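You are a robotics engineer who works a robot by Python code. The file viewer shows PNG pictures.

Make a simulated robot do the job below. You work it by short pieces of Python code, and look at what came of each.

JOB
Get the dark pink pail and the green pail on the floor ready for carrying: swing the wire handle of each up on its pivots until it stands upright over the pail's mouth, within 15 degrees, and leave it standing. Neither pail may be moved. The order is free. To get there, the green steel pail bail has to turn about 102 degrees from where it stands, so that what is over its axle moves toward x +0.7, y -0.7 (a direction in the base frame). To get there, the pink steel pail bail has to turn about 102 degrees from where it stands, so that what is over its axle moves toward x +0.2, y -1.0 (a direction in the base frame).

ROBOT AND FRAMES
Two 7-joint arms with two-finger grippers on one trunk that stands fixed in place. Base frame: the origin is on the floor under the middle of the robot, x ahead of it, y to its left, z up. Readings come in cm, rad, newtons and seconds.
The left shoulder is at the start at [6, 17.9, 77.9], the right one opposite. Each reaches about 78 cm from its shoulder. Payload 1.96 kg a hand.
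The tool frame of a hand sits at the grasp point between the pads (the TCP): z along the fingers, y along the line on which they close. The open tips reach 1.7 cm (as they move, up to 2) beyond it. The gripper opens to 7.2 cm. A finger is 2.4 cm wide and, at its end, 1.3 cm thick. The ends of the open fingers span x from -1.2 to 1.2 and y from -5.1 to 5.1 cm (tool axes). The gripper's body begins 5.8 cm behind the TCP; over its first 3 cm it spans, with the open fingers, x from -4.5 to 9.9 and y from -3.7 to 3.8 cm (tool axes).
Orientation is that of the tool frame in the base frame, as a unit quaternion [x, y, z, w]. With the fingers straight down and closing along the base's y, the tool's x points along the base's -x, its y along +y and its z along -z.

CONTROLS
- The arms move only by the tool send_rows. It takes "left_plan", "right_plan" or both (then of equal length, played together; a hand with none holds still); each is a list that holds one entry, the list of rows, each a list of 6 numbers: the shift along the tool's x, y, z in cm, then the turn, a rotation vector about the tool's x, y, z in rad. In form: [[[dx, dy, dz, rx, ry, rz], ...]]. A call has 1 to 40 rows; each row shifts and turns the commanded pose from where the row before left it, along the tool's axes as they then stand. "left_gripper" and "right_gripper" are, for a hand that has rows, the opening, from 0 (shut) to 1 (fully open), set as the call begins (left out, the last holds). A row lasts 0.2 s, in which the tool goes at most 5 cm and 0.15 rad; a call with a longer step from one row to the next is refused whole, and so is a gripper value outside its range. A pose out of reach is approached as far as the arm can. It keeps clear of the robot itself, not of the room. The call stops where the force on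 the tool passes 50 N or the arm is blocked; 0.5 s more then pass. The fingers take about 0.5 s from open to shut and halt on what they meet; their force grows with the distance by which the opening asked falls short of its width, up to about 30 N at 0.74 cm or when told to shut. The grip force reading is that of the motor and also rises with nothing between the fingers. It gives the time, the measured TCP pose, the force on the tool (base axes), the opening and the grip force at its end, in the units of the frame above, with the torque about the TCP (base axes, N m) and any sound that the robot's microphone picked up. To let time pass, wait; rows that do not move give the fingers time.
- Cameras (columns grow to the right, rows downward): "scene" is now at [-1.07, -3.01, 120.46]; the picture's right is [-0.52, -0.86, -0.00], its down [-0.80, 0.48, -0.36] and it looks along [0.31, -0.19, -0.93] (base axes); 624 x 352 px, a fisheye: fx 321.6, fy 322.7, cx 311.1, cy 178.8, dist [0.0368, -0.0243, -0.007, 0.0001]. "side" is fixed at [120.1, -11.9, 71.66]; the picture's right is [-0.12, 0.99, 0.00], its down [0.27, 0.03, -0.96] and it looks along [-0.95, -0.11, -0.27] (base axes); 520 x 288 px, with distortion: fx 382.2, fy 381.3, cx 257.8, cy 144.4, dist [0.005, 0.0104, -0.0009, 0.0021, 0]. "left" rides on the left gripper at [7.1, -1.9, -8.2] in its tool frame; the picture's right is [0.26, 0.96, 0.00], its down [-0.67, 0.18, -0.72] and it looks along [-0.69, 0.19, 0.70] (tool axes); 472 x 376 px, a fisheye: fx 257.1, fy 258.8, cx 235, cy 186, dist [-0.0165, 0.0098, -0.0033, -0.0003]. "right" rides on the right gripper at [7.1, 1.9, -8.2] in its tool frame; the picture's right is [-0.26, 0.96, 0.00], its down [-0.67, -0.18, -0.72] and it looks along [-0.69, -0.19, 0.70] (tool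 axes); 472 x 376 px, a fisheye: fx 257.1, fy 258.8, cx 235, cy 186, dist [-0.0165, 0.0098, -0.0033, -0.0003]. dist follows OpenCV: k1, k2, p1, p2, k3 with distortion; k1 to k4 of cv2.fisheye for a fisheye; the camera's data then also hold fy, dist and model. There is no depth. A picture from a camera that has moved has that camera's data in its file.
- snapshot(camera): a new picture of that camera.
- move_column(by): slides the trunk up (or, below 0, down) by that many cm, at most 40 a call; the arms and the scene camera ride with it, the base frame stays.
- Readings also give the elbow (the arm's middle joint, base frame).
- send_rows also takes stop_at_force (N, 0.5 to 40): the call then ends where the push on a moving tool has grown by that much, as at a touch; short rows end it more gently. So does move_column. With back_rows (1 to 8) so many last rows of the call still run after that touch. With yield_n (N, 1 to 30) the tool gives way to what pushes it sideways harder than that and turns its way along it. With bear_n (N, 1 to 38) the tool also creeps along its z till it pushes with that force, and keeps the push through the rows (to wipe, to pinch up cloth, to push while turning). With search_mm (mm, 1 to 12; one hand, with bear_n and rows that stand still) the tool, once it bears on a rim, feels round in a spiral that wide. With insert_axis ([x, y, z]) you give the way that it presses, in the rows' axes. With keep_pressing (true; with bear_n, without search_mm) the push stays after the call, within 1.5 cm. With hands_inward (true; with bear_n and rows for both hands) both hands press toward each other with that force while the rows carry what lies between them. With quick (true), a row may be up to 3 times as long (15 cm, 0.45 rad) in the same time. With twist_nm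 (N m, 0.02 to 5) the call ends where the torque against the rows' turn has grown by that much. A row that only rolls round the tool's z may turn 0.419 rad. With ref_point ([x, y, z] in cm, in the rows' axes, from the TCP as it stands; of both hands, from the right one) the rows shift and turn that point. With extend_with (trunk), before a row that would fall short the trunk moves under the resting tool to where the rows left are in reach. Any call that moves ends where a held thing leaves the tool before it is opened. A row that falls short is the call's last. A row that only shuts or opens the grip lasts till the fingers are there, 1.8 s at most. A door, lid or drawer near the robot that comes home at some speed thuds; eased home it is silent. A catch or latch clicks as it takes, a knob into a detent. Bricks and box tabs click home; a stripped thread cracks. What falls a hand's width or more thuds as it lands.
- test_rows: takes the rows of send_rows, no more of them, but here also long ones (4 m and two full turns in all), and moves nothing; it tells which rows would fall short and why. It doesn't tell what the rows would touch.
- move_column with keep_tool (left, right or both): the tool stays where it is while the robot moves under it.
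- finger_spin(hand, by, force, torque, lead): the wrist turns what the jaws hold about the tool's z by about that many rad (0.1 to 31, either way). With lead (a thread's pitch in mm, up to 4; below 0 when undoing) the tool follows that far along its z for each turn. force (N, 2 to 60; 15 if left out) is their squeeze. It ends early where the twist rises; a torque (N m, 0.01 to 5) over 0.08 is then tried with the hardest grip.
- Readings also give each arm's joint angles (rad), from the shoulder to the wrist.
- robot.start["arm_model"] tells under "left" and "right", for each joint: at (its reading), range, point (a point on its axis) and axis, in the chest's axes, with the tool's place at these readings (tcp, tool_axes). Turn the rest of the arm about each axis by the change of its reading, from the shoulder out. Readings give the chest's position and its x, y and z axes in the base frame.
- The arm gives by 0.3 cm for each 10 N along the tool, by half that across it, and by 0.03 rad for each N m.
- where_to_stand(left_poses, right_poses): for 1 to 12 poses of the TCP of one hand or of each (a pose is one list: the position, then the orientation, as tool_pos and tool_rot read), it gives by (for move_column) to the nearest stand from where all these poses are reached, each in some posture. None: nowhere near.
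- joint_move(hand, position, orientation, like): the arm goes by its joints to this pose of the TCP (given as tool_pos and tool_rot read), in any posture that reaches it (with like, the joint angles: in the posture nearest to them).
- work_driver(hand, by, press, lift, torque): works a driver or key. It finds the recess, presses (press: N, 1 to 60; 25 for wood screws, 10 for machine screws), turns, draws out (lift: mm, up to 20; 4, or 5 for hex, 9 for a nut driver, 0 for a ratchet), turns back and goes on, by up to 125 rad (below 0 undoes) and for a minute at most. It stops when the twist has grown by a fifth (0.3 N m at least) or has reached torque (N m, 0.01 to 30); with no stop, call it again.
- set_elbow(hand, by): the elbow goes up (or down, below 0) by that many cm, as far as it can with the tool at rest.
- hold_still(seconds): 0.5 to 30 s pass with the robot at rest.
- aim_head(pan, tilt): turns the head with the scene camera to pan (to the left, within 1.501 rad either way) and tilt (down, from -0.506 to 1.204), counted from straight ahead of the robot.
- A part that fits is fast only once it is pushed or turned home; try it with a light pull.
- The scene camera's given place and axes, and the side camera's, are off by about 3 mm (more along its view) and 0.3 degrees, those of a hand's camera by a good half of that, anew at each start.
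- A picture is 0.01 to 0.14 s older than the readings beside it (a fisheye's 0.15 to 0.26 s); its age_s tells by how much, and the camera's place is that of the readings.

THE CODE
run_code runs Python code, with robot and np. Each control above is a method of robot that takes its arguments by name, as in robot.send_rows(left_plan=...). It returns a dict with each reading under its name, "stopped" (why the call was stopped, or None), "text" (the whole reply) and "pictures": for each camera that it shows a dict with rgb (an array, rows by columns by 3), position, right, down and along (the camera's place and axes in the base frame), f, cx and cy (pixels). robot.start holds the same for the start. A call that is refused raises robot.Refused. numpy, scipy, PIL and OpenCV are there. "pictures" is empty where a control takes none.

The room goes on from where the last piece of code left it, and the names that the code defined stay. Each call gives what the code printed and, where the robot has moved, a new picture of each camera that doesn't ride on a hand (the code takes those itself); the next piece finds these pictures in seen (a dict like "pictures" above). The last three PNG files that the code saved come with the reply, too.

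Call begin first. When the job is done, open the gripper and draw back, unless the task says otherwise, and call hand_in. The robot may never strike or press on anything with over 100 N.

Request:
begin()

```text
The code runs in /workdir/runs/start0.
time: 0.0
left_tool_pos: [40.21, -1.83, 68.48]
left_tool_rot: [0.001, 1.0, 0.001, -0.001]
left_contact_force: [-0.1, 0.1, -0.3]
left_wrist_torque: [-0.02, -0.02, -0.01]
left_gripper_width: 7.22
left_grasp_force: 0.1
left_joint angles: [-0.487, 0.314, 0.035, 1.868, -0.012, 0.96, 0.527]
left_elbow: [16.24, 12.4, 102.45]
right_tool_pos: [28.4, -38.32, 61.14]
right_tool_rot: [-0.001, 1.0, 0.001, -0.001]
right_contact_force: [0.0, 0.1, 0.1]
right_wrist_torque: [0.02, 0.02, 0.0]
right_gripper_width: 7.2
right_grasp_force: 0.0
right_joint angles: [0.764, 0.213, 0.023, 2.302, -0.009, 0.627, -0.735]
right_elbow: [12.55, -24.02, 103.79]
trunk travel left (down, up): [-32.4, 66.6]
chest position: [0.05, -0.09, 77.92]
chest axes: [[1.0, 0.0004, -0.0012], [-0.0004, 1.0, 0.001], [0.0012, -0.001, 1.0]]
head pan, tilt: [-0.543, 1.201]
at 0 s; pictures: scene, side
```

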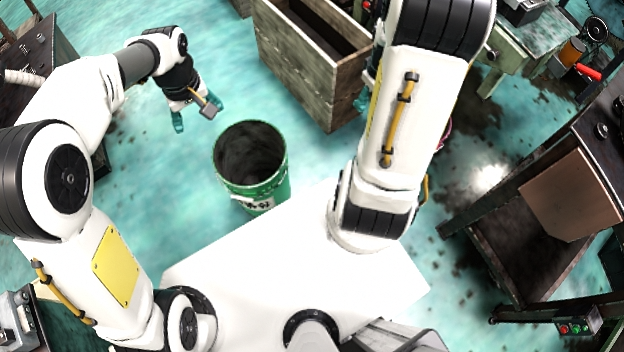

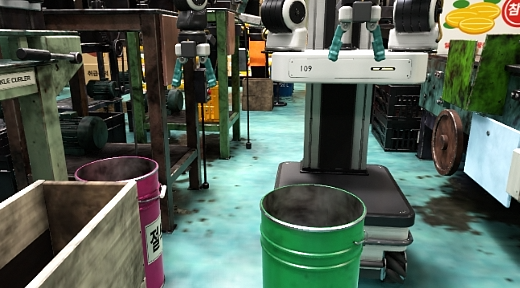

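```python
import numpy as np, cv2, json
from PIL import Image
print({k:(v if k not in('pictures',) else None) for k,v in robot.start.items() if k!='text'})
def up(p,name,s=2,crop=None):
    im=p['rgb'] if isinstance(p,dict) else p
    if crop: im=im[crop[1]:crop[3],crop[0]:crop[2]]
    im=cv2.resize(im,None,fx=s,fy=s,interpolation=cv2.INTER_CUBIC)
    Image.fromarray(im).save(name)
L=robot.snapshot(camera='left'); R=robot.snapshot(camera='right')
print(L.keys())
pl=L['pictures']['left']; pr=R['pictures']['right']
print({k:v for k,v in pl.items() if k!='rgb'})
up(pl,'l.png');up(pr,'r.png');up(robot.start['pictures']['side'],'s.png',3)
```

```text
{'stopped': None, 'time': 0.0, 'left_tool_pos': [40.21, -1.83, 68.48], 'left_tool_rot': [0.001, 1.0, 0.001, -0.001], 'left_contact_force': [-0.1, 0.1, -0.3], 'left_wrist_torque': [-0.02, -0.02, -0.01], 'left_gripper_width': 7.22, 'left_grasp_force': 0.1, 'left_joint angles': [-0.487, 0.314, 0.035, 1.868, -0.012, 0.96, 0.527], 'left_elbow': [16.24, 12.4, 102.45], 'right_tool_pos': [28.4, -38.32, 61.14], 'right_tool_rot': [-0.001, 1.0, 0.001, -0.001], 'right_contact_force': [0.0, 0.1, 0.1], 'right_wrist_torque': [0.02, 0.02, 0.0], 'right_gripper_width': 7.2, 'right_grasp_force': 0.0, 'right_joint angles': [0.764, 0.213, 0.023, 2.302, -0.009, 0.627, -0.735], 'right_elbow': [12.55, -24.02, 103.79], 'trunk travel left (down, up)': [-32.4, 66.6], 'chest position': [0.05, -0.09, 77.92], 'chest axes': [[1.0, 0.0004, -0.0012], [-0.0004, 1.0, 0.001], [0.0012, -0.001, 1.0]], 'head pan, tilt': [-0.543, 1.201], 'pictures': None, 'arm_model': {'left': {'at': [-0.48764, 0.31468, 0.03438, 1.86768, -0.01292, 0.95958, 0.52796], 'range': [[-2.25147, 2.25147], [-0.31416, 2.70526], [-2.56563, 2.56563], [0.03491, 2.56563], [-2.86234, 2.86234], [-2.00713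, 0.95993], [-3.00197, 3.00197]], 'point': [[5.92, 17.93, -9.97], [5.91, 17.94, 0.03], [8.11, 16.77, 7.73], [16.11, 12.4, 24.64], [24.93, 7.31, 21.74], [40.01, -1.48, 9.55], [40.02, -1.49, 2.55]], 'axis': [[-0.0012, 0.001, 1.0], [0.4685, 0.8834, -0.0004], [-0.2723, 0.144, -0.9514], [0.4971, 0.8676, -0.0109], [-0.7081, 0.4129, 0.5727], [0.5035, 0.864, -0.0004], [-0.0011, 0.0011, 1.0]], 'slides': [False, False, False, False, False, False, False], 'tcp': [40.03, -1.5, -9.25], 'tool_axes': [[-1.0, -0.0003, -0.0011], [-0.0003, 1.0, -0.0011], [0.0011, -0.0011, -1.0]]}, 'right': {'at': [0.76358, 0.2131, 0.02286, 2.30157, -0.0082, 0.62692, -0.73531], 'range': [[-2.25147, 2.25147], [-0.31416, 2.70526], [-2.56563, 2.56563], [0.03491, 2.56563], [-2.86234, 2.86234], [-2.00713, 0.95993], [-3.00197, 3.00197]], 'point': [[5.92, -17.78, -9.94], [5.91, -17.77, 0.06], [7.14, -18.95, 7.98], [12.5, -23.97, 25.73], [18.92, -29.82, 19.66], [28.21, -38.21, 2.44], [28.22, -38.22, -4.56]], 'axis': [[0.0012, -0.001, -1.0], [0.6916, 0.7223, 0.0001], [0.1517, -0.1453, 0.9777], [0.6753, 0.7375, 0.0048], [0.4363, -0.3941, -0.8089], [0.6704, 0.742, 0.0], [0.0012, -0.0011, -1.0]], 'slides': [False, False, False, False, False, False, False], 'tcp': [28.23, -38.23, -16.36], 'tool_axes': [[-1.0, -0.0006, -0.0012], [-0.0006, 1.0, -0.0011], [0.0012, -0.0011, -1.0]]}}}
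dict_keys(['stopped', 'text', 'taken', 'pictures'])
{'position': array([33.07, -3.45, 76.61]), 'right': array([-2.628e-01,  9.648e-01,  4.000e-04]), 'down': array([0.6747, 0.1836, 0.7149]), 'along': array([ 0.6897,  0.1882, -0.6992]), 'f': 257.1, 'cx': 235.0, 'cy': 186.0, 'fy': 258.8, 'dist': array([-0.0165,  0.0098, -0.0033, -0.0003]), 'model': 'fisheye', 'age_s': 0.187}
at 0 s; pictures: l.png, r.png, s.png
```

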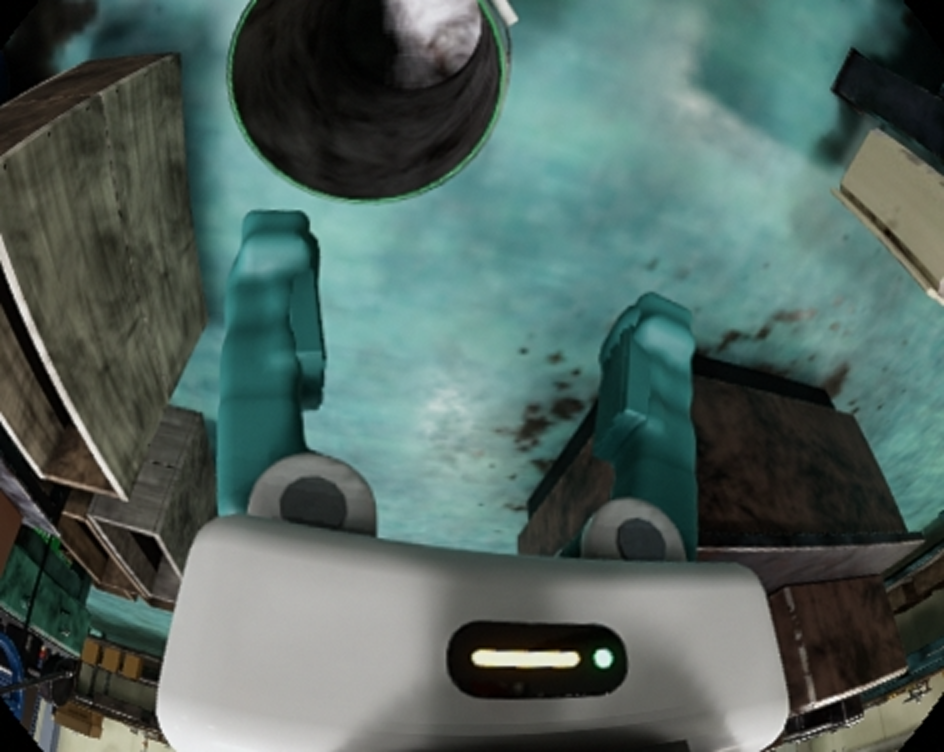

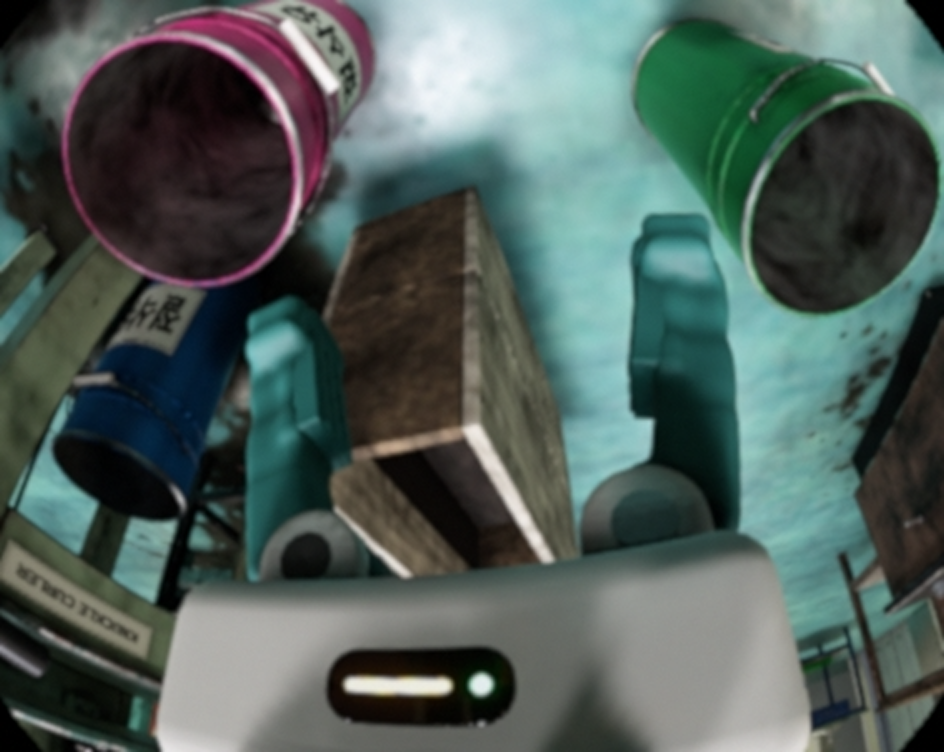

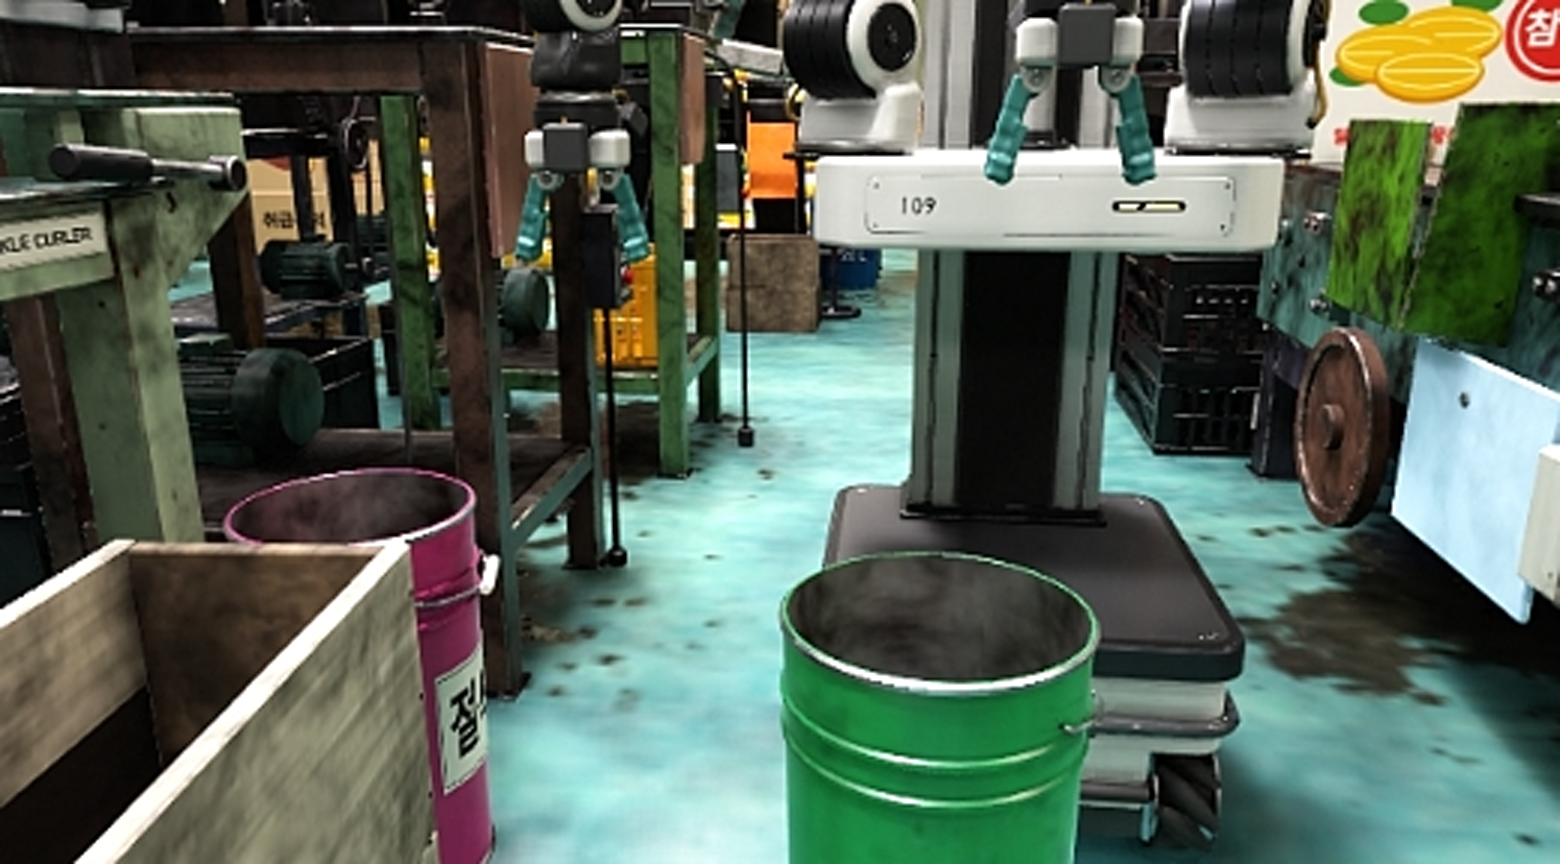

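```python
from scipy.spatial.transform import Rotation as Rot
from scipy.optimize import least_squares
def K(p): return np.array([[p['f'],0,p['cx']],[0,p.get('fy',p['f']),p['cy']],[0,0,1.]])
def RC(p):
    M=np.array([p['right'],p['down'],p['along']],float)
    u,s,vt=np.linalg.svd(M); return u@vt
def ray(p,uv):
    uv=np.array(uv,float).reshape(-1,1,2)
    d=np.array(p.get('dist',[0,0,0,0]),float)
    if p.get('model')=='fisheye':
        x=(uv[:,0,0]-p['cx'])/p['f']; y=(uv[:,0,1]-p['cy'])/p['fy']
        td=np.hypot(x,y); t=td.copy()
        for i in range(20):
            t=td/(1+d[0]*t**2+d[1]*t**4+d[2]*t**6+d[3]*t**8)
        s=np.sin(t)/np.maximum(td,1e-9)
        v=np.c_[x*s,y*s,np.cos(t)]
    else:
        n=cv2.undistortPoints(uv,K(p),d)[:,0,:]
        v=np.c_[n,np.ones(len(n))]
    v=v@RC(p); return v/np.linalg.norm(v,axis=1,keepdims=True)
def proj(p,P):
    P=np.array(P,float).reshape(-1,3); c=(P-np.array(p['position']))@RC(p).T
    d=np.array(p.get('dist',[0,0,0,0]),float)
    if p.get('model')=='fisheye':
        r=np.hypot(c[:,0],c[:,1]); t=np.arctan2(r,c[:,2])
        td=t*(1+d[0]*t**2+d[1]*t**4+d[2]*t**6+d[3]*t**8)
        return np.c_[p['cx']+p['f']*td*c[:,0]/r,p['cy']+p['fy']*td*c[:,1]/r]
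    return cv2.projectPoints(c,np.zeros(3),np.zeros(3),K(p),d)[0][:,0,:]
def onz(p,uv,z):
    v=ray(p,uv); o=np.array(p['position']); return o+v*((z-o[2])/v[:,2:3])
def tri(obs):
    A=np.zeros((3,3));b=np.zeros(3)
    for p,uv in obs:
        v=ray(p,uv)[0]; M=np.eye(3)-np.outer(v,v); A+=M; b+=M@np.array(p['position'])
    X=np.linalg.solve(A,b)
    return X,[np.round(proj(p,X)[0]-uv,1) for p,uv in obs]
ps=robot.start['pictures']['side']; pc=robot.start['pictures']['scene']
for p in (ps,pc,pr): print({k:v for k,v in p.items() if k!='rgb'})
def fitcircle(obs,x0):
    def res(x):
        out=[]
        th=np.linspace(0,2*np.pi,720)
        C=np.c_[x[0]+x[3]*np.cos(th),x[1]+x[3]*np.sin(th),np.full_like(th,x[2])]
        for p,uvs in obs:
            q=proj(p,C)
            for uv in uvs:
                dd=np.linalg.norm(q-uv,axis=1); i=dd.argmin(); j=min(max(i,1),718)
                t=q[j+1]-q[j-1]; t/=np.linalg.norm(t); e=uv-q[i]
                out.append(e[0]*t[1]-e[1]*t[0])
        return np.array(out)
    r=least_squares(res,x0,diff_step=1e-3); return r.x,np.round(r.fun,1)
g=fitcircle([(ps,np.array([(781,615),(1099,630),(940,553),(960,688),(850,668),(1050,675)])/3-.33),
 (pl,np.array([(230,75),(365,200),(505,60),(270,165),(460,165)])/2-.25),
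 (pr,np.array([(747,235),(820,312),(940,175),(865,97),(790,135)])/2-.25)],[40,-2,35,11])
print(g)
k=fitcircle([(ps,np.array([(226,522),(474,498),(370,470),(400,541)])/3-.33),
 (pr,np.array([(66,140),(195,284),(299,180),(175,37),(260,80)])/2-.25)],[30,-50,35,11])
print(k)
up(pc,'c.png',3)
```

```text
{'position': array([120.1 , -11.9 ,  71.66]), 'right': array([-0.1181,  0.993 ,  0.    ]), 'down': array([ 0.2726,  0.0324, -0.9616]), 'along': array([-0.9549, -0.1135, -0.2745]), 'f': 382.2, 'cx': 257.8, 'cy': 144.4, 'fy': 381.3, 'dist': array([ 0.005 ,  0.0104, -0.0009,  0.0021,  0.    ]), 'model': 'radial', 'age_s': 0.115}
{'position': array([ -1.07,  -3.01, 120.46]), 'right': array([-5.160e-01, -8.566e-01, -3.000e-04]), 'down': array([-0.7988,  0.4813, -0.3609]), 'along': array([ 0.3093, -0.186 , -0.9326]), 'f': 321.6, 'cx': 311.1, 'cy': 178.8, 'fy': 322.7, 'dist': array([ 0.0368, -0.0243, -0.007 ,  0.0001]), 'model': 'fisheye', 'age_s': 0.179}
{'position': array([ 21.3 , -36.49,  69.39]), 'right': array([2.612e-01, 9.653e-01, 2.000e-04]), 'down': array([ 0.675 , -0.1827,  0.7149]), 'along': array([ 0.6901, -0.1865, -0.6993]), 'f': 257.1, 'cx': 235.0, 'cy': 186.0, 'fy': 258.8, 'dist': array([-0.0165,  0.0098, -0.0033, -0.0003]), 'model': 'fisheye', 'age_s': 0.198}
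(array([43.81277073, -9.16473707, 36.82924126, 10.90231601]), array([-1.7, -0.8, -0.9, -0.6, -0. , -0.5, -0.3,  0.7, -0.6, -0.5,  0.9,
        0.4,  1.4, -0.5,  1. ,  0.7]))
(array([ 27.2663777 , -61.2978946 ,  36.75652833,  10.51093257]), array([-0.3, -0. , -0.8, -0.4,  0.2,  0.3, -0.1,  0.1,  0.1]))
at 0 s; pictures: c.png
```

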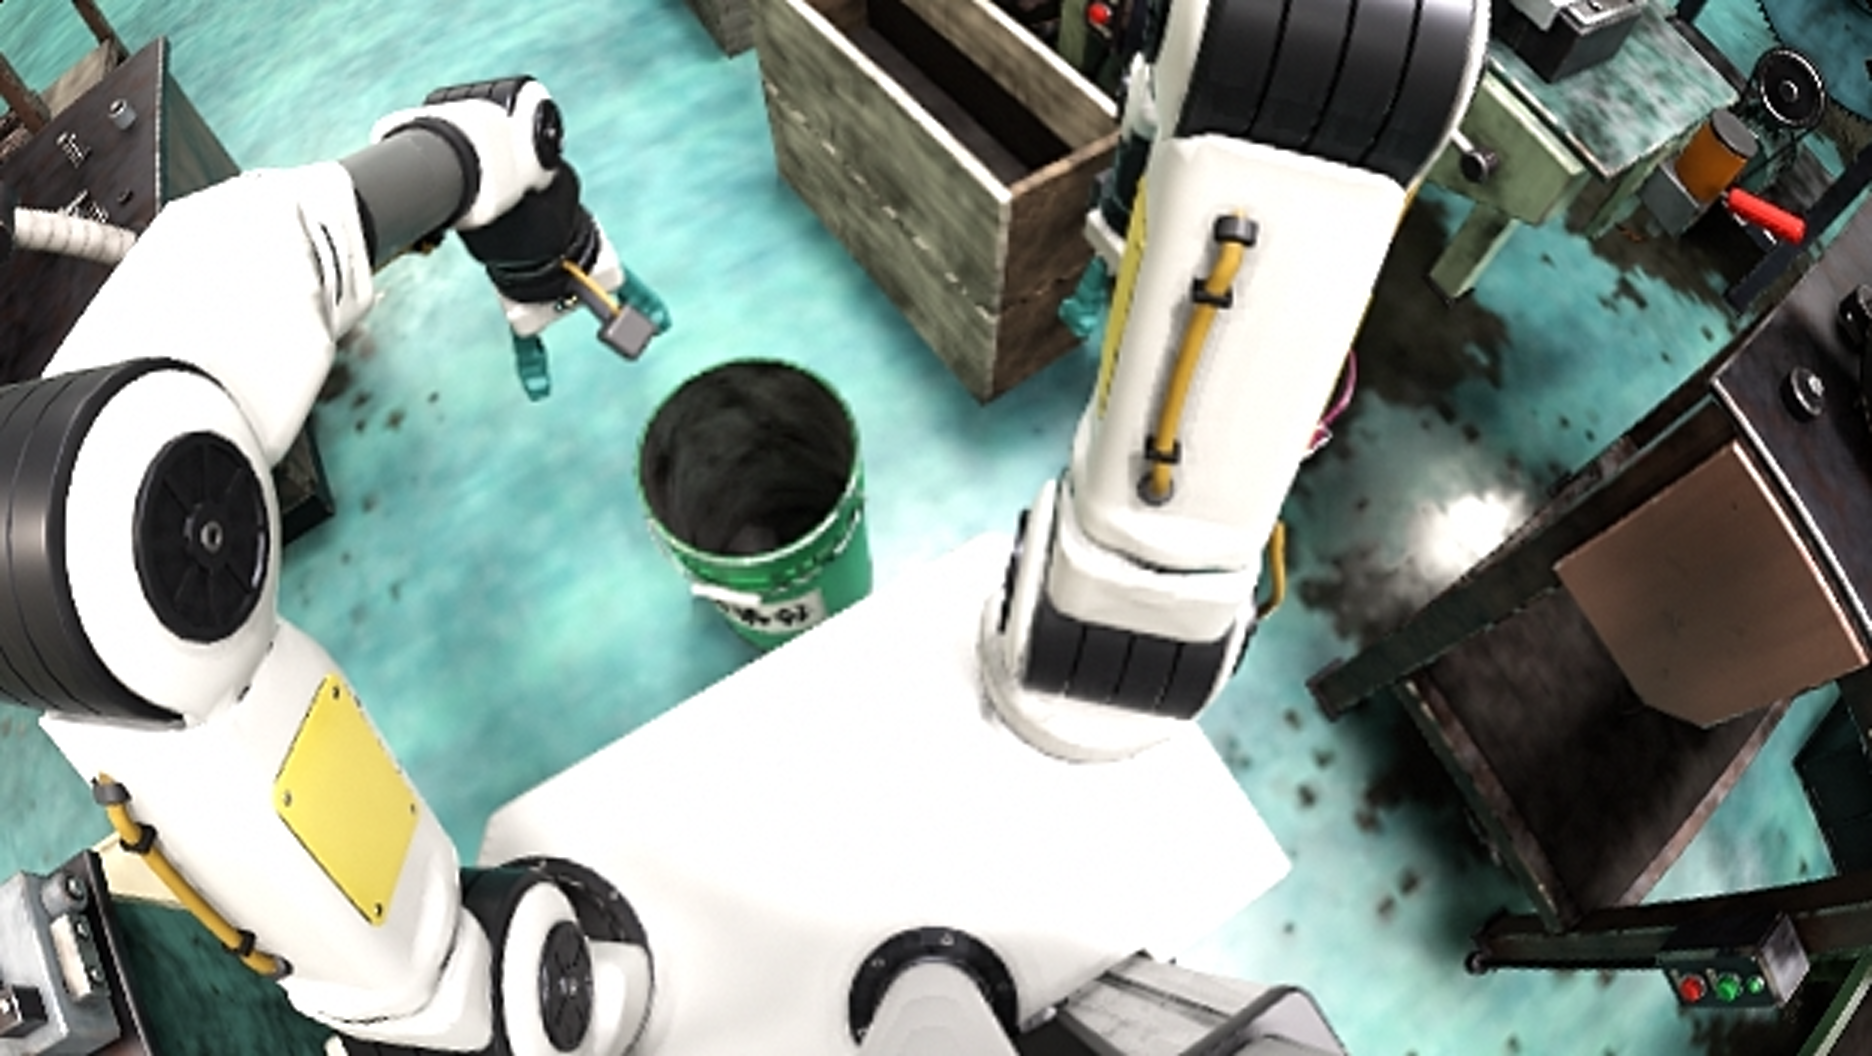

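```python
state=dict(robot.start)
def upd(r):
    for k_,v in r.items():
        if k_ not in('pictures','text'): state[k_]=v
    return r
def pose(h): return np.array(state[h+'_tool_pos'],float),Rot.from_quat(state[h+'_tool_rot'])
def rows_between(p0,R0,wps,ds=2.5,dr=0.1):
    rows=[];p=np.array(p0,float);R=R0
    for (p1,R1) in wps:
        p1=np.array(p1,float)
        rv=(R.inv()*R1).as_rotvec()
        n=int(max(1,np.ceil(np.linalg.norm(p1-p)/ds),np.ceil(np.linalg.norm(rv)/dr)))
        dp=(p1-p)/n
        for i in range(n):
            rows.append([float(x) for x in np.r_[R.inv().apply(dp),rv/n]])
            R=R*Rot.from_rotvec(rv/n)
        p=p1
    return rows
def show(r,h):
    print(h,'t',r.get('time'),'stop',r.get('stopped'),'pos',r.get(h+'_tool_pos'),'rot',r.get(h+'_tool_rot'),'F',r.get(h+'_contact_force'),'T',r.get(h+'_wrist_torque'),'w',r.get(h+'_gripper_width'),'g',r.get(h+'_grasp_force'),'q',r.get(h+'_joint angles'),'elb',r.get(h+'_elbow'))
def go(h,wps,ds=2.5,dr=0.1,grip=None,test=False,**kw):
    p,R=pose(h); rows=rows_between(p,R,wps,ds,dr)
    if test:
        r=robot.test_rows(**{h+'_plan':[rows]}); print(r['text']); return r
    for i in range(0,len(rows),40):
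        a={h+'_plan':[rows[i:i+40]]}
        if grip is not None: a[h+'_gripper']=grip
        r=upd(robot.send_rows(**a,**kw)); show(r,h)
        if r['stopped']: print(r['text']);break
    return r
Z=np.array([0,0,1.])
def ori(d,tilt,sgn=-1):
    # fingers down, leaning by tilt (deg) toward d; tool y = sgn*d at tilt 0
    d=np.array([d[0],d[1],0.]);d/=np.linalg.norm(d);t=np.radians(tilt)
    z=-Z*np.cos(t)+d*np.sin(t); y=sgn*(d*np.cos(t)+Z*np.sin(t)); x=np.cross(y,z)
    return Rot.from_matrix(np.c_[x,y,z])
def snap(c): return robot.snapshot(camera=c)['pictures'][c]
dg=np.array([.707,-.707,0]); dk=np.array([.196,-.98,0])
print(ori(dg,0).as_matrix().round(2)); print(ori(dk,0).as_matrix().round(2))
go('left',[([31,-2,50],ori(dg,0))],test=True,ds=5,dr=.15)
go('right',[([20,-48,50],ori(dk,0))],test=True,ds=5,dr=.15)
# base corners, crate corners
print(onz(ps,[(1240/3,648/3),(1160/3,497/3),(842/3,487/3)],28))
print(tri([(ps,np.array((402,541))/3),(pr,np.array((470,428))/2),(pc,np.array((1005,195))/3)]))
print(tri([(ps,np.array((125,541))/3),(pr,np.array((335,478))/2)]))
print(tri([(pr,np.array((877,78))/2),(pc,np.array((727,596))/3)]))
print(tri([(pr,np.array((310,57))/2),(ps,np.array((490,575))/3)]))
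```

```text
[[-0.71 -0.71  0.  ]
 [-0.71  0.71  0.  ]
 [ 0.   -0.   -1.  ]]
[[-0.98 -0.2   0.  ]
 [-0.2   0.98  0.  ]
 [ 0.   -0.   -1.  ]]
every row is in reach
every row is in reach
[[ 28.73300921  16.43349731  28.        ]
 [-10.21225267  17.66153687  28.        ]
 [ -9.50500408 -19.08535839  28.        ]]
(array([ 52.73391699, -44.57472314,  43.88080392]), [array([0.3, 0.7]), array([2.5, 0. ]), array([ 1.5, -0.5])])
(array([ 57.35388477, -60.12283311,  44.38677295]), [array([4.1, 3.5]), array([-3. ,  4.1])])
(array([34.70066696, -0.12306211, 27.71087547]), [array([0.3, 1.4]), array([0.5, 0.7])])
(array([ 24.52562551, -49.9955927 ,  29.45330586]), [array([ 0.1, -0.1]), array([-0.1, -0. ])])
at 0 s; pictures: scene, side
```

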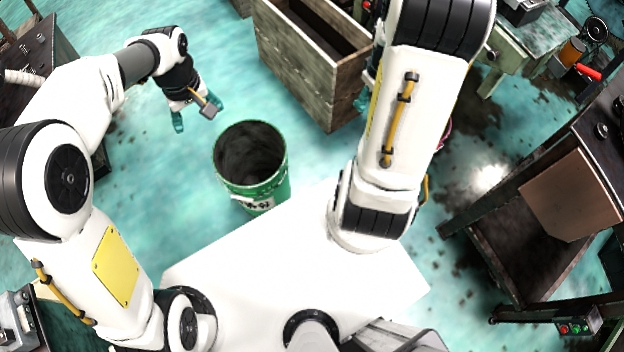

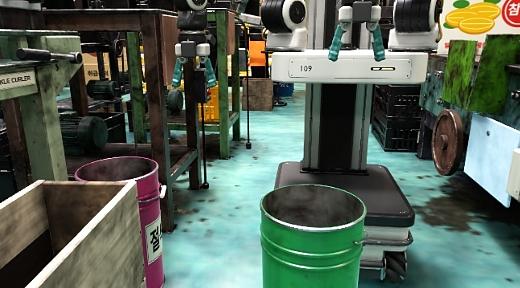

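```python
go('left',[([33,-1,50],ori(dg,0))])
go('right',[([23,-47,50],ori(dk,0))])
l1=snap('left');r1=snap('right');up(l1,'l.png',3);up(r1,'r.png',3)
```

```text
left t 2.1 stop None pos [32.95, -0.81, 49.9] rot [-0.383, 0.924, 0.001, 0.003] F [-0.3, -1.1, -0.9] T [-0.01, -0.02, 0.02] w 7.22 g 0.0 q [-0.686, 0.654, -0.08, 2.157, 0.136, 0.332, 1.279] elb [21.05, 5.72, 97.46]
right t 4.7 stop None pos [22.94, -46.89, 50.38] rot [-0.098, 0.995, 0.0, 0.001] F [0.3, 0.1, 0.2] T [0.0, 0.02, -0.01] w 7.2 g 0.1 q [1.07, 0.651, 0.026, 2.126, -0.042, 0.361, -1.204] elb [15.33, -34.67, 97.32]
at 5 s; pictures: scene, side, l.png, r.png
```

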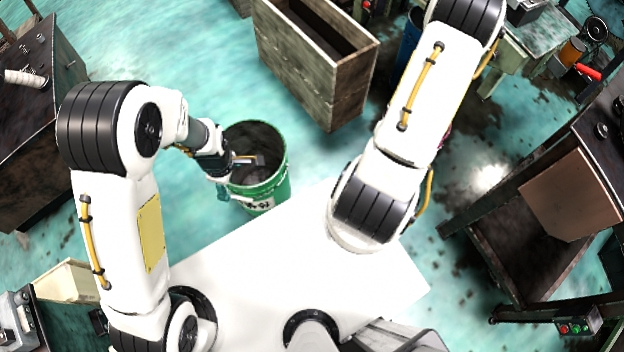

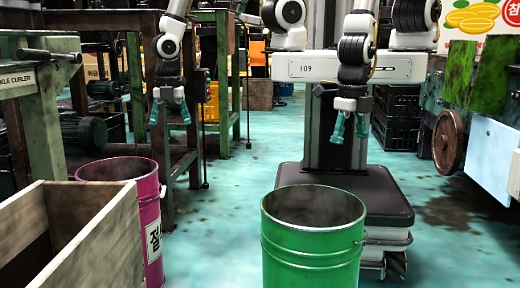

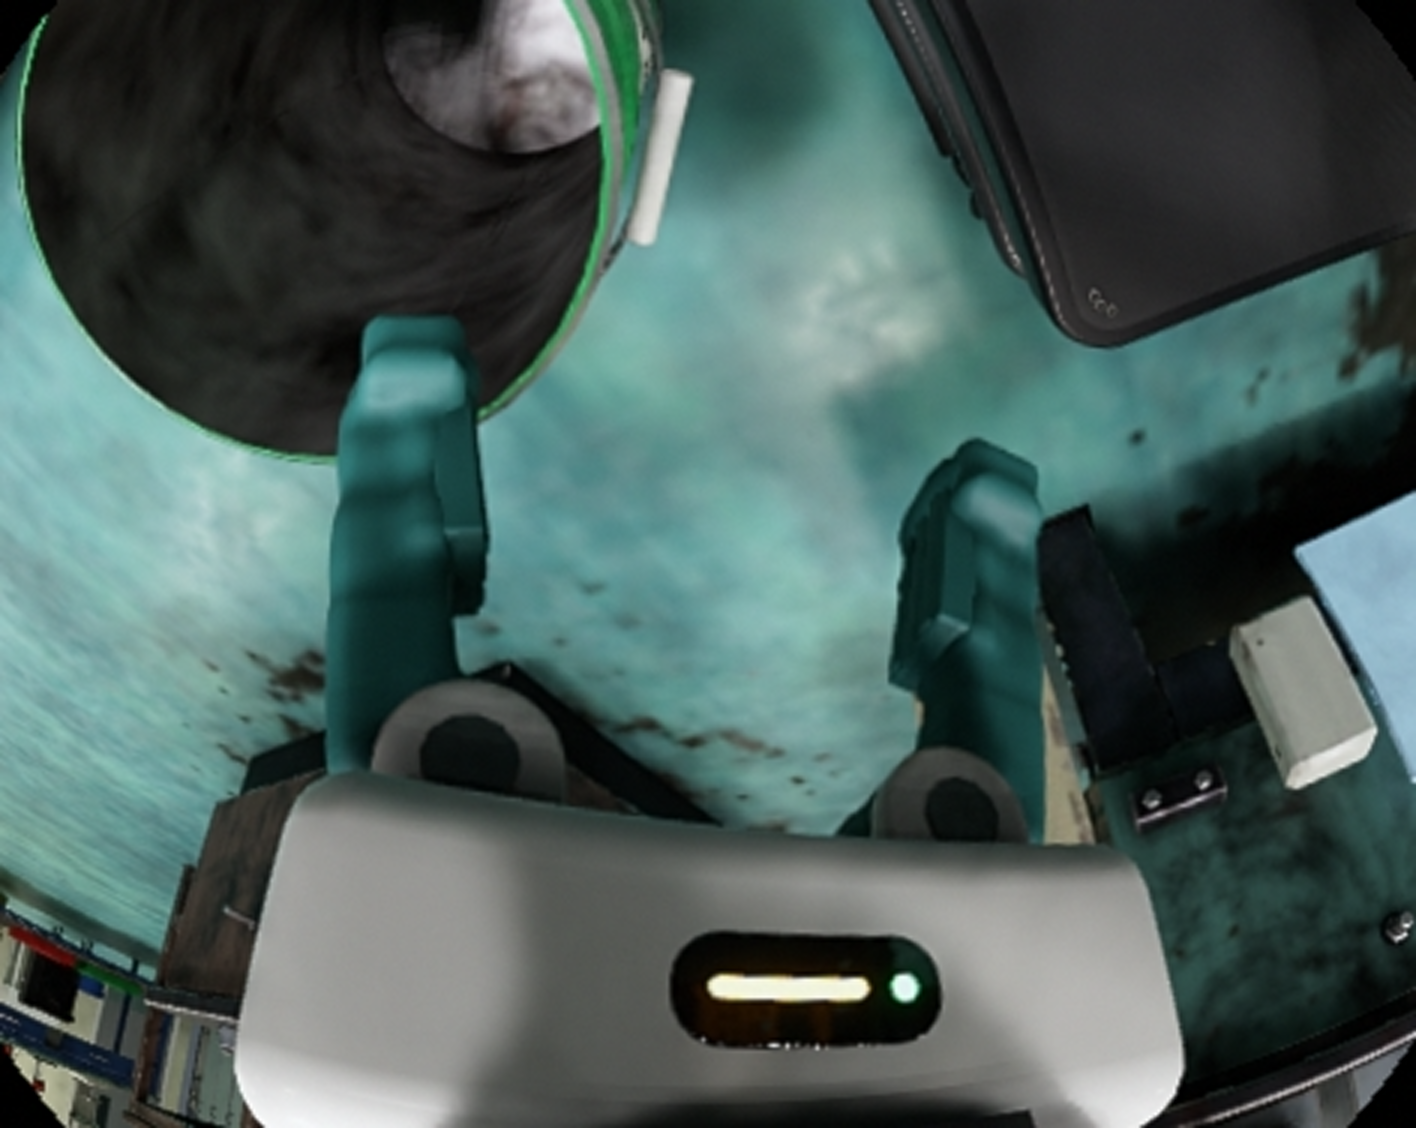

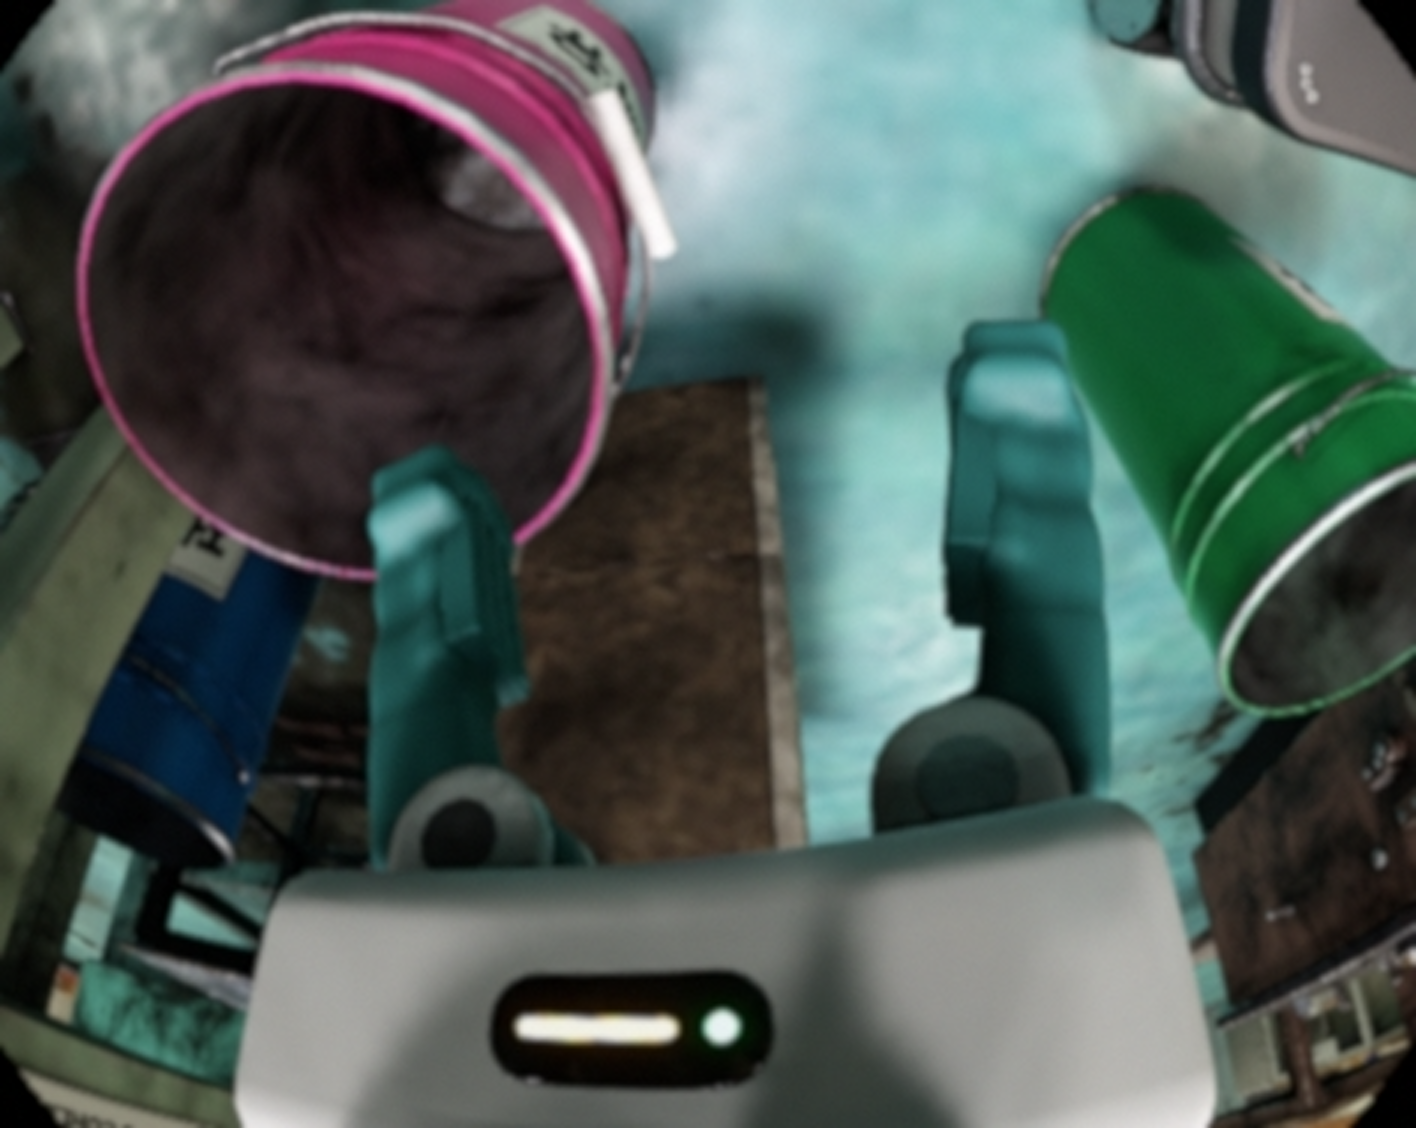

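```python
def px(u,v,s=3): return np.array([(u+.5)/s-.5,(v+.5)/s-.5])
print('base bolt',tri([(l1,px(1102,302)),(ps,px(1208,637))]))
print('g end1',tri([(l1,px(678,74)),(pc,px(760,601)),(pr,px(868,64,2))]))
print('g end2',tri([(l1,px(641,242)),(pc,px(694,589)),(pr,px(887,92,2)),(pl,px(511,21,2))]))
print('k end1',tri([(r1,px(598,95)),(pr,px(285,24,2)),(ps,px(495,560))]))
print('k end2',tri([(r1,px(664,253)),(pr,px(335,90,2)),(ps,px(486,590))]))
print('g piv', tri([(r1,px(1300,448)),(pr,px(753,118,2))]))
print(onz(ps,[px(1065,728)],31),onz(ps,[px(1065,728)],32))
go('left',[([27,3,46],ori(dg,30))],test=True)
go('right',[([22,-38,42],ori(dk,30))],test=True)
```

```text
base bolt (array([19.34530377, 16.39164615, 24.59967678]), [array([-0.2, -0.5]), array([ 0.3, -0.2])])
g end1 (array([32.51452622, -2.98298434, 29.18886869]), [array([2.3, 1.7]), array([ 0.4, -0.7]), array([-0.5, -0.2])])
g end2 (array([37.36295884,  2.2388579 , 26.99544451]), [array([ 3. , -4.4]), array([1.9, 0.7]), array([0.7, 5.9]), array([3.7, 0.4])])
k end1 (array([ 21.02212702, -50.86191714,  29.57050691]), [array([0.3, 0.9]), array([-0.4, -0.6]), array([-0. ,  0.1])])
k end2 (array([ 27.77161816, -49.17764991,  29.46478651]), [array([-0.4,  0.4]), array([-0.1, -0.1]), array([0.3, 0.1])])
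g piv (array([ 35.83069551, -17.58634101,  32.81698861]), [array([-0.6,  0.7]), array([ 0.4, -0.8])])
[[48.74216802 -0.52426886 31.        ]] [[50.49715651 -0.80404581 32.        ]]
left hand would fall short: row 6 (row 6: joint 4 at its end (1 is at the shoulder); short by 1.2 cm and 0.07 rad; the last pose is in reach with the trunk moved by 5.0 cm; with extend_with the robot looks for a place from which the rows are in reach)
every row is in reach
at 5 s; pictures: scene, side
```

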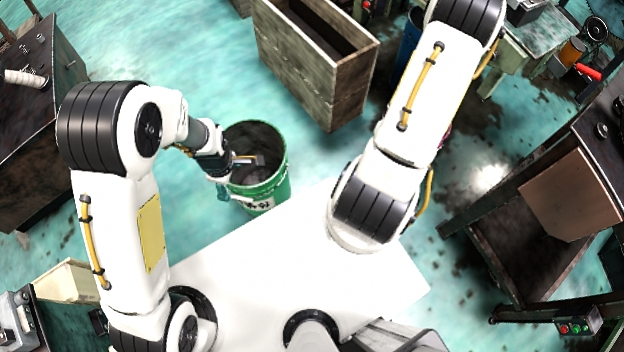

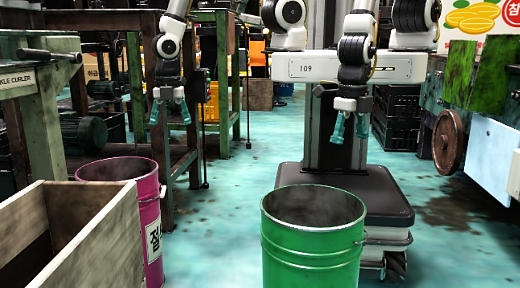

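```python
go('left',[([30,-1,42],ori(dg,20))],test=True)
go('left',[([30,-1,42],ori(dg,20))])
go('right',[([21,-43,40],ori(dk,30))])
l2=snap('left');r2=snap('right');up(l2,'l.png',3);up(r2,'r.png',3)
```

```text
every row is in reach
left t 5.9 stop None pos [29.89, -1.08, 42.06] rot [-0.38, 0.909, -0.162, 0.064] F [-0.1, -0.2, 0.3] T [-0.01, 0.0, 0.01] w 7.22 g 0.0 q [-0.431, 0.942, 0.171, 2.311, 0.094, -0.445, 1.206] elb [27.47, 7.67, 90.94]
right t 7.7 stop None pos [20.86, -42.99, 40.04] rot [-0.093, 0.961, -0.258, 0.025] F [0.2, -0.2, -1.0] T [-0.01, 0.01, -0.02] w 7.2 g 0.1 q [0.565, 1.114, -0.227, 2.328, 0.229, -0.698, -1.026] elb [27.42, -32.4, 86.9]
at 8 s; pictures: scene, side, l.png, r.png
```

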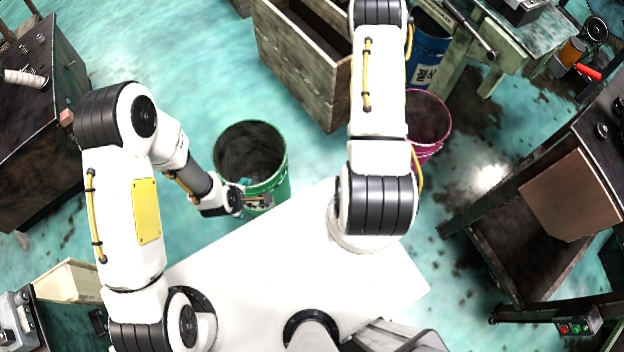

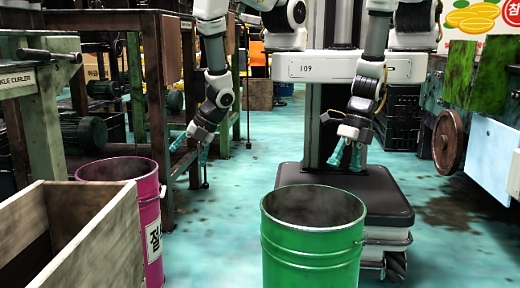

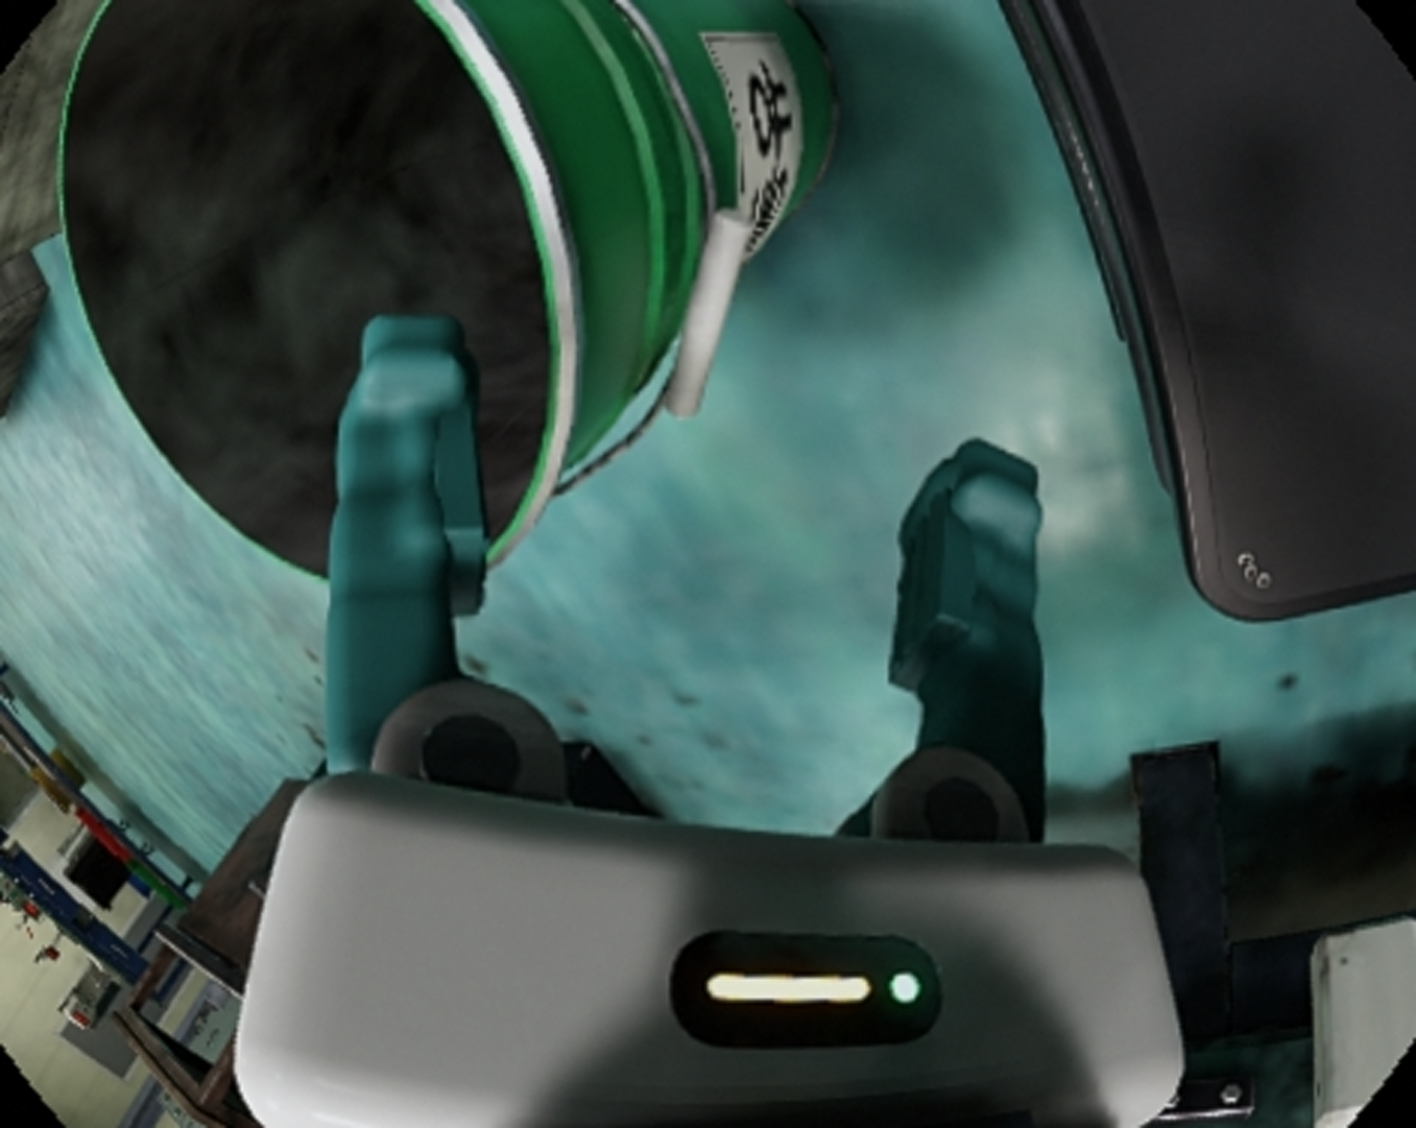

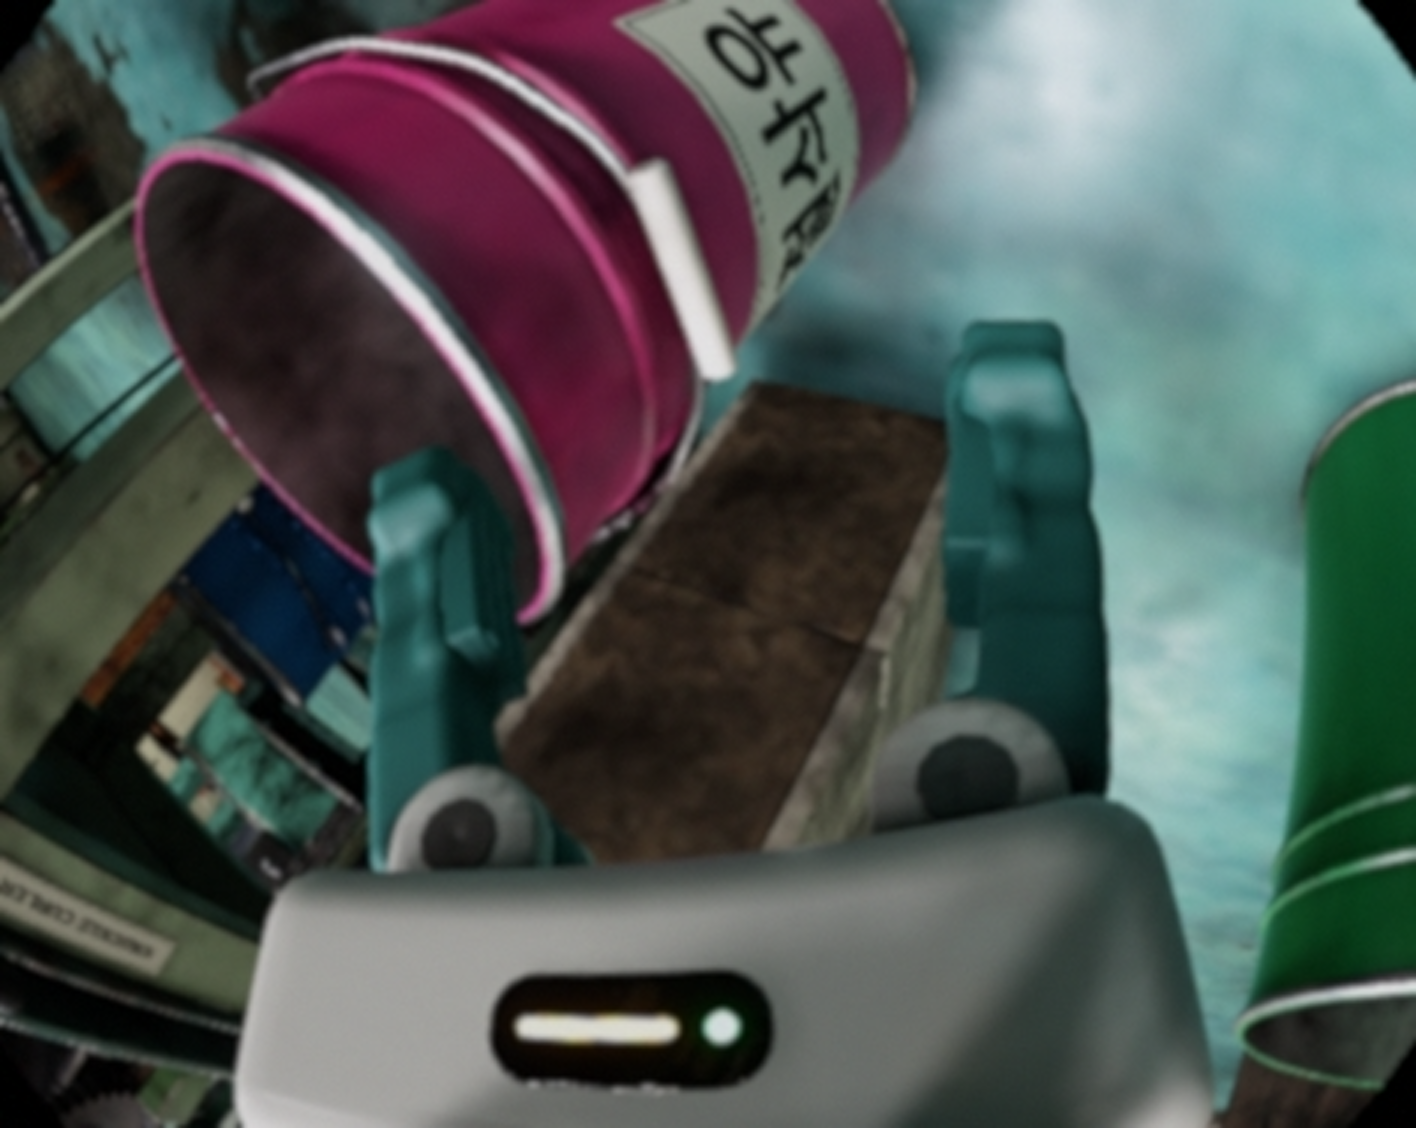

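```python
print('g end1',tri([(l1,px(678,76)),(l2,px(734,218)),(pc,px(760,601)),(pr,px(868,64,2))]))
print('g end1',tri([(l1,px(678,76)),(l2,px(734,218))]))
print('g end2',tri([(l1,px(641,240)),(l2,px(682,410))]))
print('g end2',tri([(l1,px(641,240)),(l2,px(682,410)),(pr,px(887,92,2))]))
print('k end1',tri([(r1,px(598,97)),(r2,px(648,168)),(pr,px(285,24,2)),(ps,px(495,560))]))
print('k end2',tri([(r1,px(663,251)),(r2,px(718,374)),(pr,px(335,90,2)),(ps,px(486,590))]))
print('k piv',tri([(r1,px(219,70)),(r2,px(252,82))]))
def P(l,s=3): return np.array([px(u,v,s) for u,v in l])
# outer edge of rims
g=fitcircle([(ps,P([(779,615),(1101,630)])),
 (l1,P([(17,130),(100,352),(300,462),(560,345),(622,150)])),
 (l2,P([(58,170),(150,440),(300,572),(580,330),(540,160),(545,500)])),
 (r1,P([(1220,680),(1290,715),(1300,535)])),
 (pr,P([(743,235),(820,314),(942,175),(865,94)],2))],[43,-9,36.5,11])
print(g)
k=fitcircle([(ps,P([(224,522),(476,498)])),
 (r1,P([(79,280),(150,480),(350,580),(612,380),(540,170),(300,62),(130,145)])),
 (r2,P([(135,220),(200,385),(340,555),(562,560),(480,360),(300,178)])),
 (pr,P([(63,140),(195,287),(303,180),(175,33)],2))],[27,-61,36.5,11])
print(k)
```

```text
g end1 (array([32.5433554 , -3.10724295, 29.39366169]), [array([1.4, 0.5]), array([3.4, 1.8]), array([ 0.6, -1.2]), array([-0.4,  0.3])])
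g end1 (array([32.57727116, -3.35407502, 29.84773603]), [array([-0.2, -0.5]), array([0.2, 0.7])])
g end2 (array([37.19854839,  1.606367  , 29.72034026]), [array([-0.2, -0.3]), array([0.2, 0.4])])
g end2 (array([37.16194012,  1.87536101, 28.04451897]), [array([ 2.3, -3.8]), array([ 7.4, -4.9]), array([2.7, 6.9])])
k end1 (array([ 20.99416346, -50.86662597,  29.48390648]), [array([ 0.3, -0.2]), array([-1. ,  1.7]), array([-0.3, -0.8]), array([0. , 0.3])])
k end2 (array([ 27.73480161, -49.20583587,  29.45323444]), [array([-0.4,  0.8]), array([ 0.4, -0.1]), array([-0.4, -0.3]), array([0.2, 0. ])])
k piv (array([ 16.12879042, -63.90323799,  32.61379943]), [array([-0.2, -0.3]), array([0.2, 0.4])])
(array([43.73308619, -9.12005265, 36.82288741, 11.21136722]), array([-1.2,  0.2,  1. ,  0.6, -0.5,  0.5, -0.6, -0.8, -0.4, -0.1, -1.6,
        0.8,  0.6,  0.4, -1.9, -1.1, -0.2,  1.2, -0.2,  1.9]))
(array([ 27.25905058, -61.34197486,  36.71863424,  10.97865789]), array([ 1. ,  0.9,  0.6, -2.6, -0.5,  1.3, -1.7,  0.1,  1.5, -1.2, -0.1,
       -2.7,  0.7, -2.4, -0.5,  0.8,  0.9,  0.9,  1.3]))
at 8 s; pictures: none, as the robot has not moved
```

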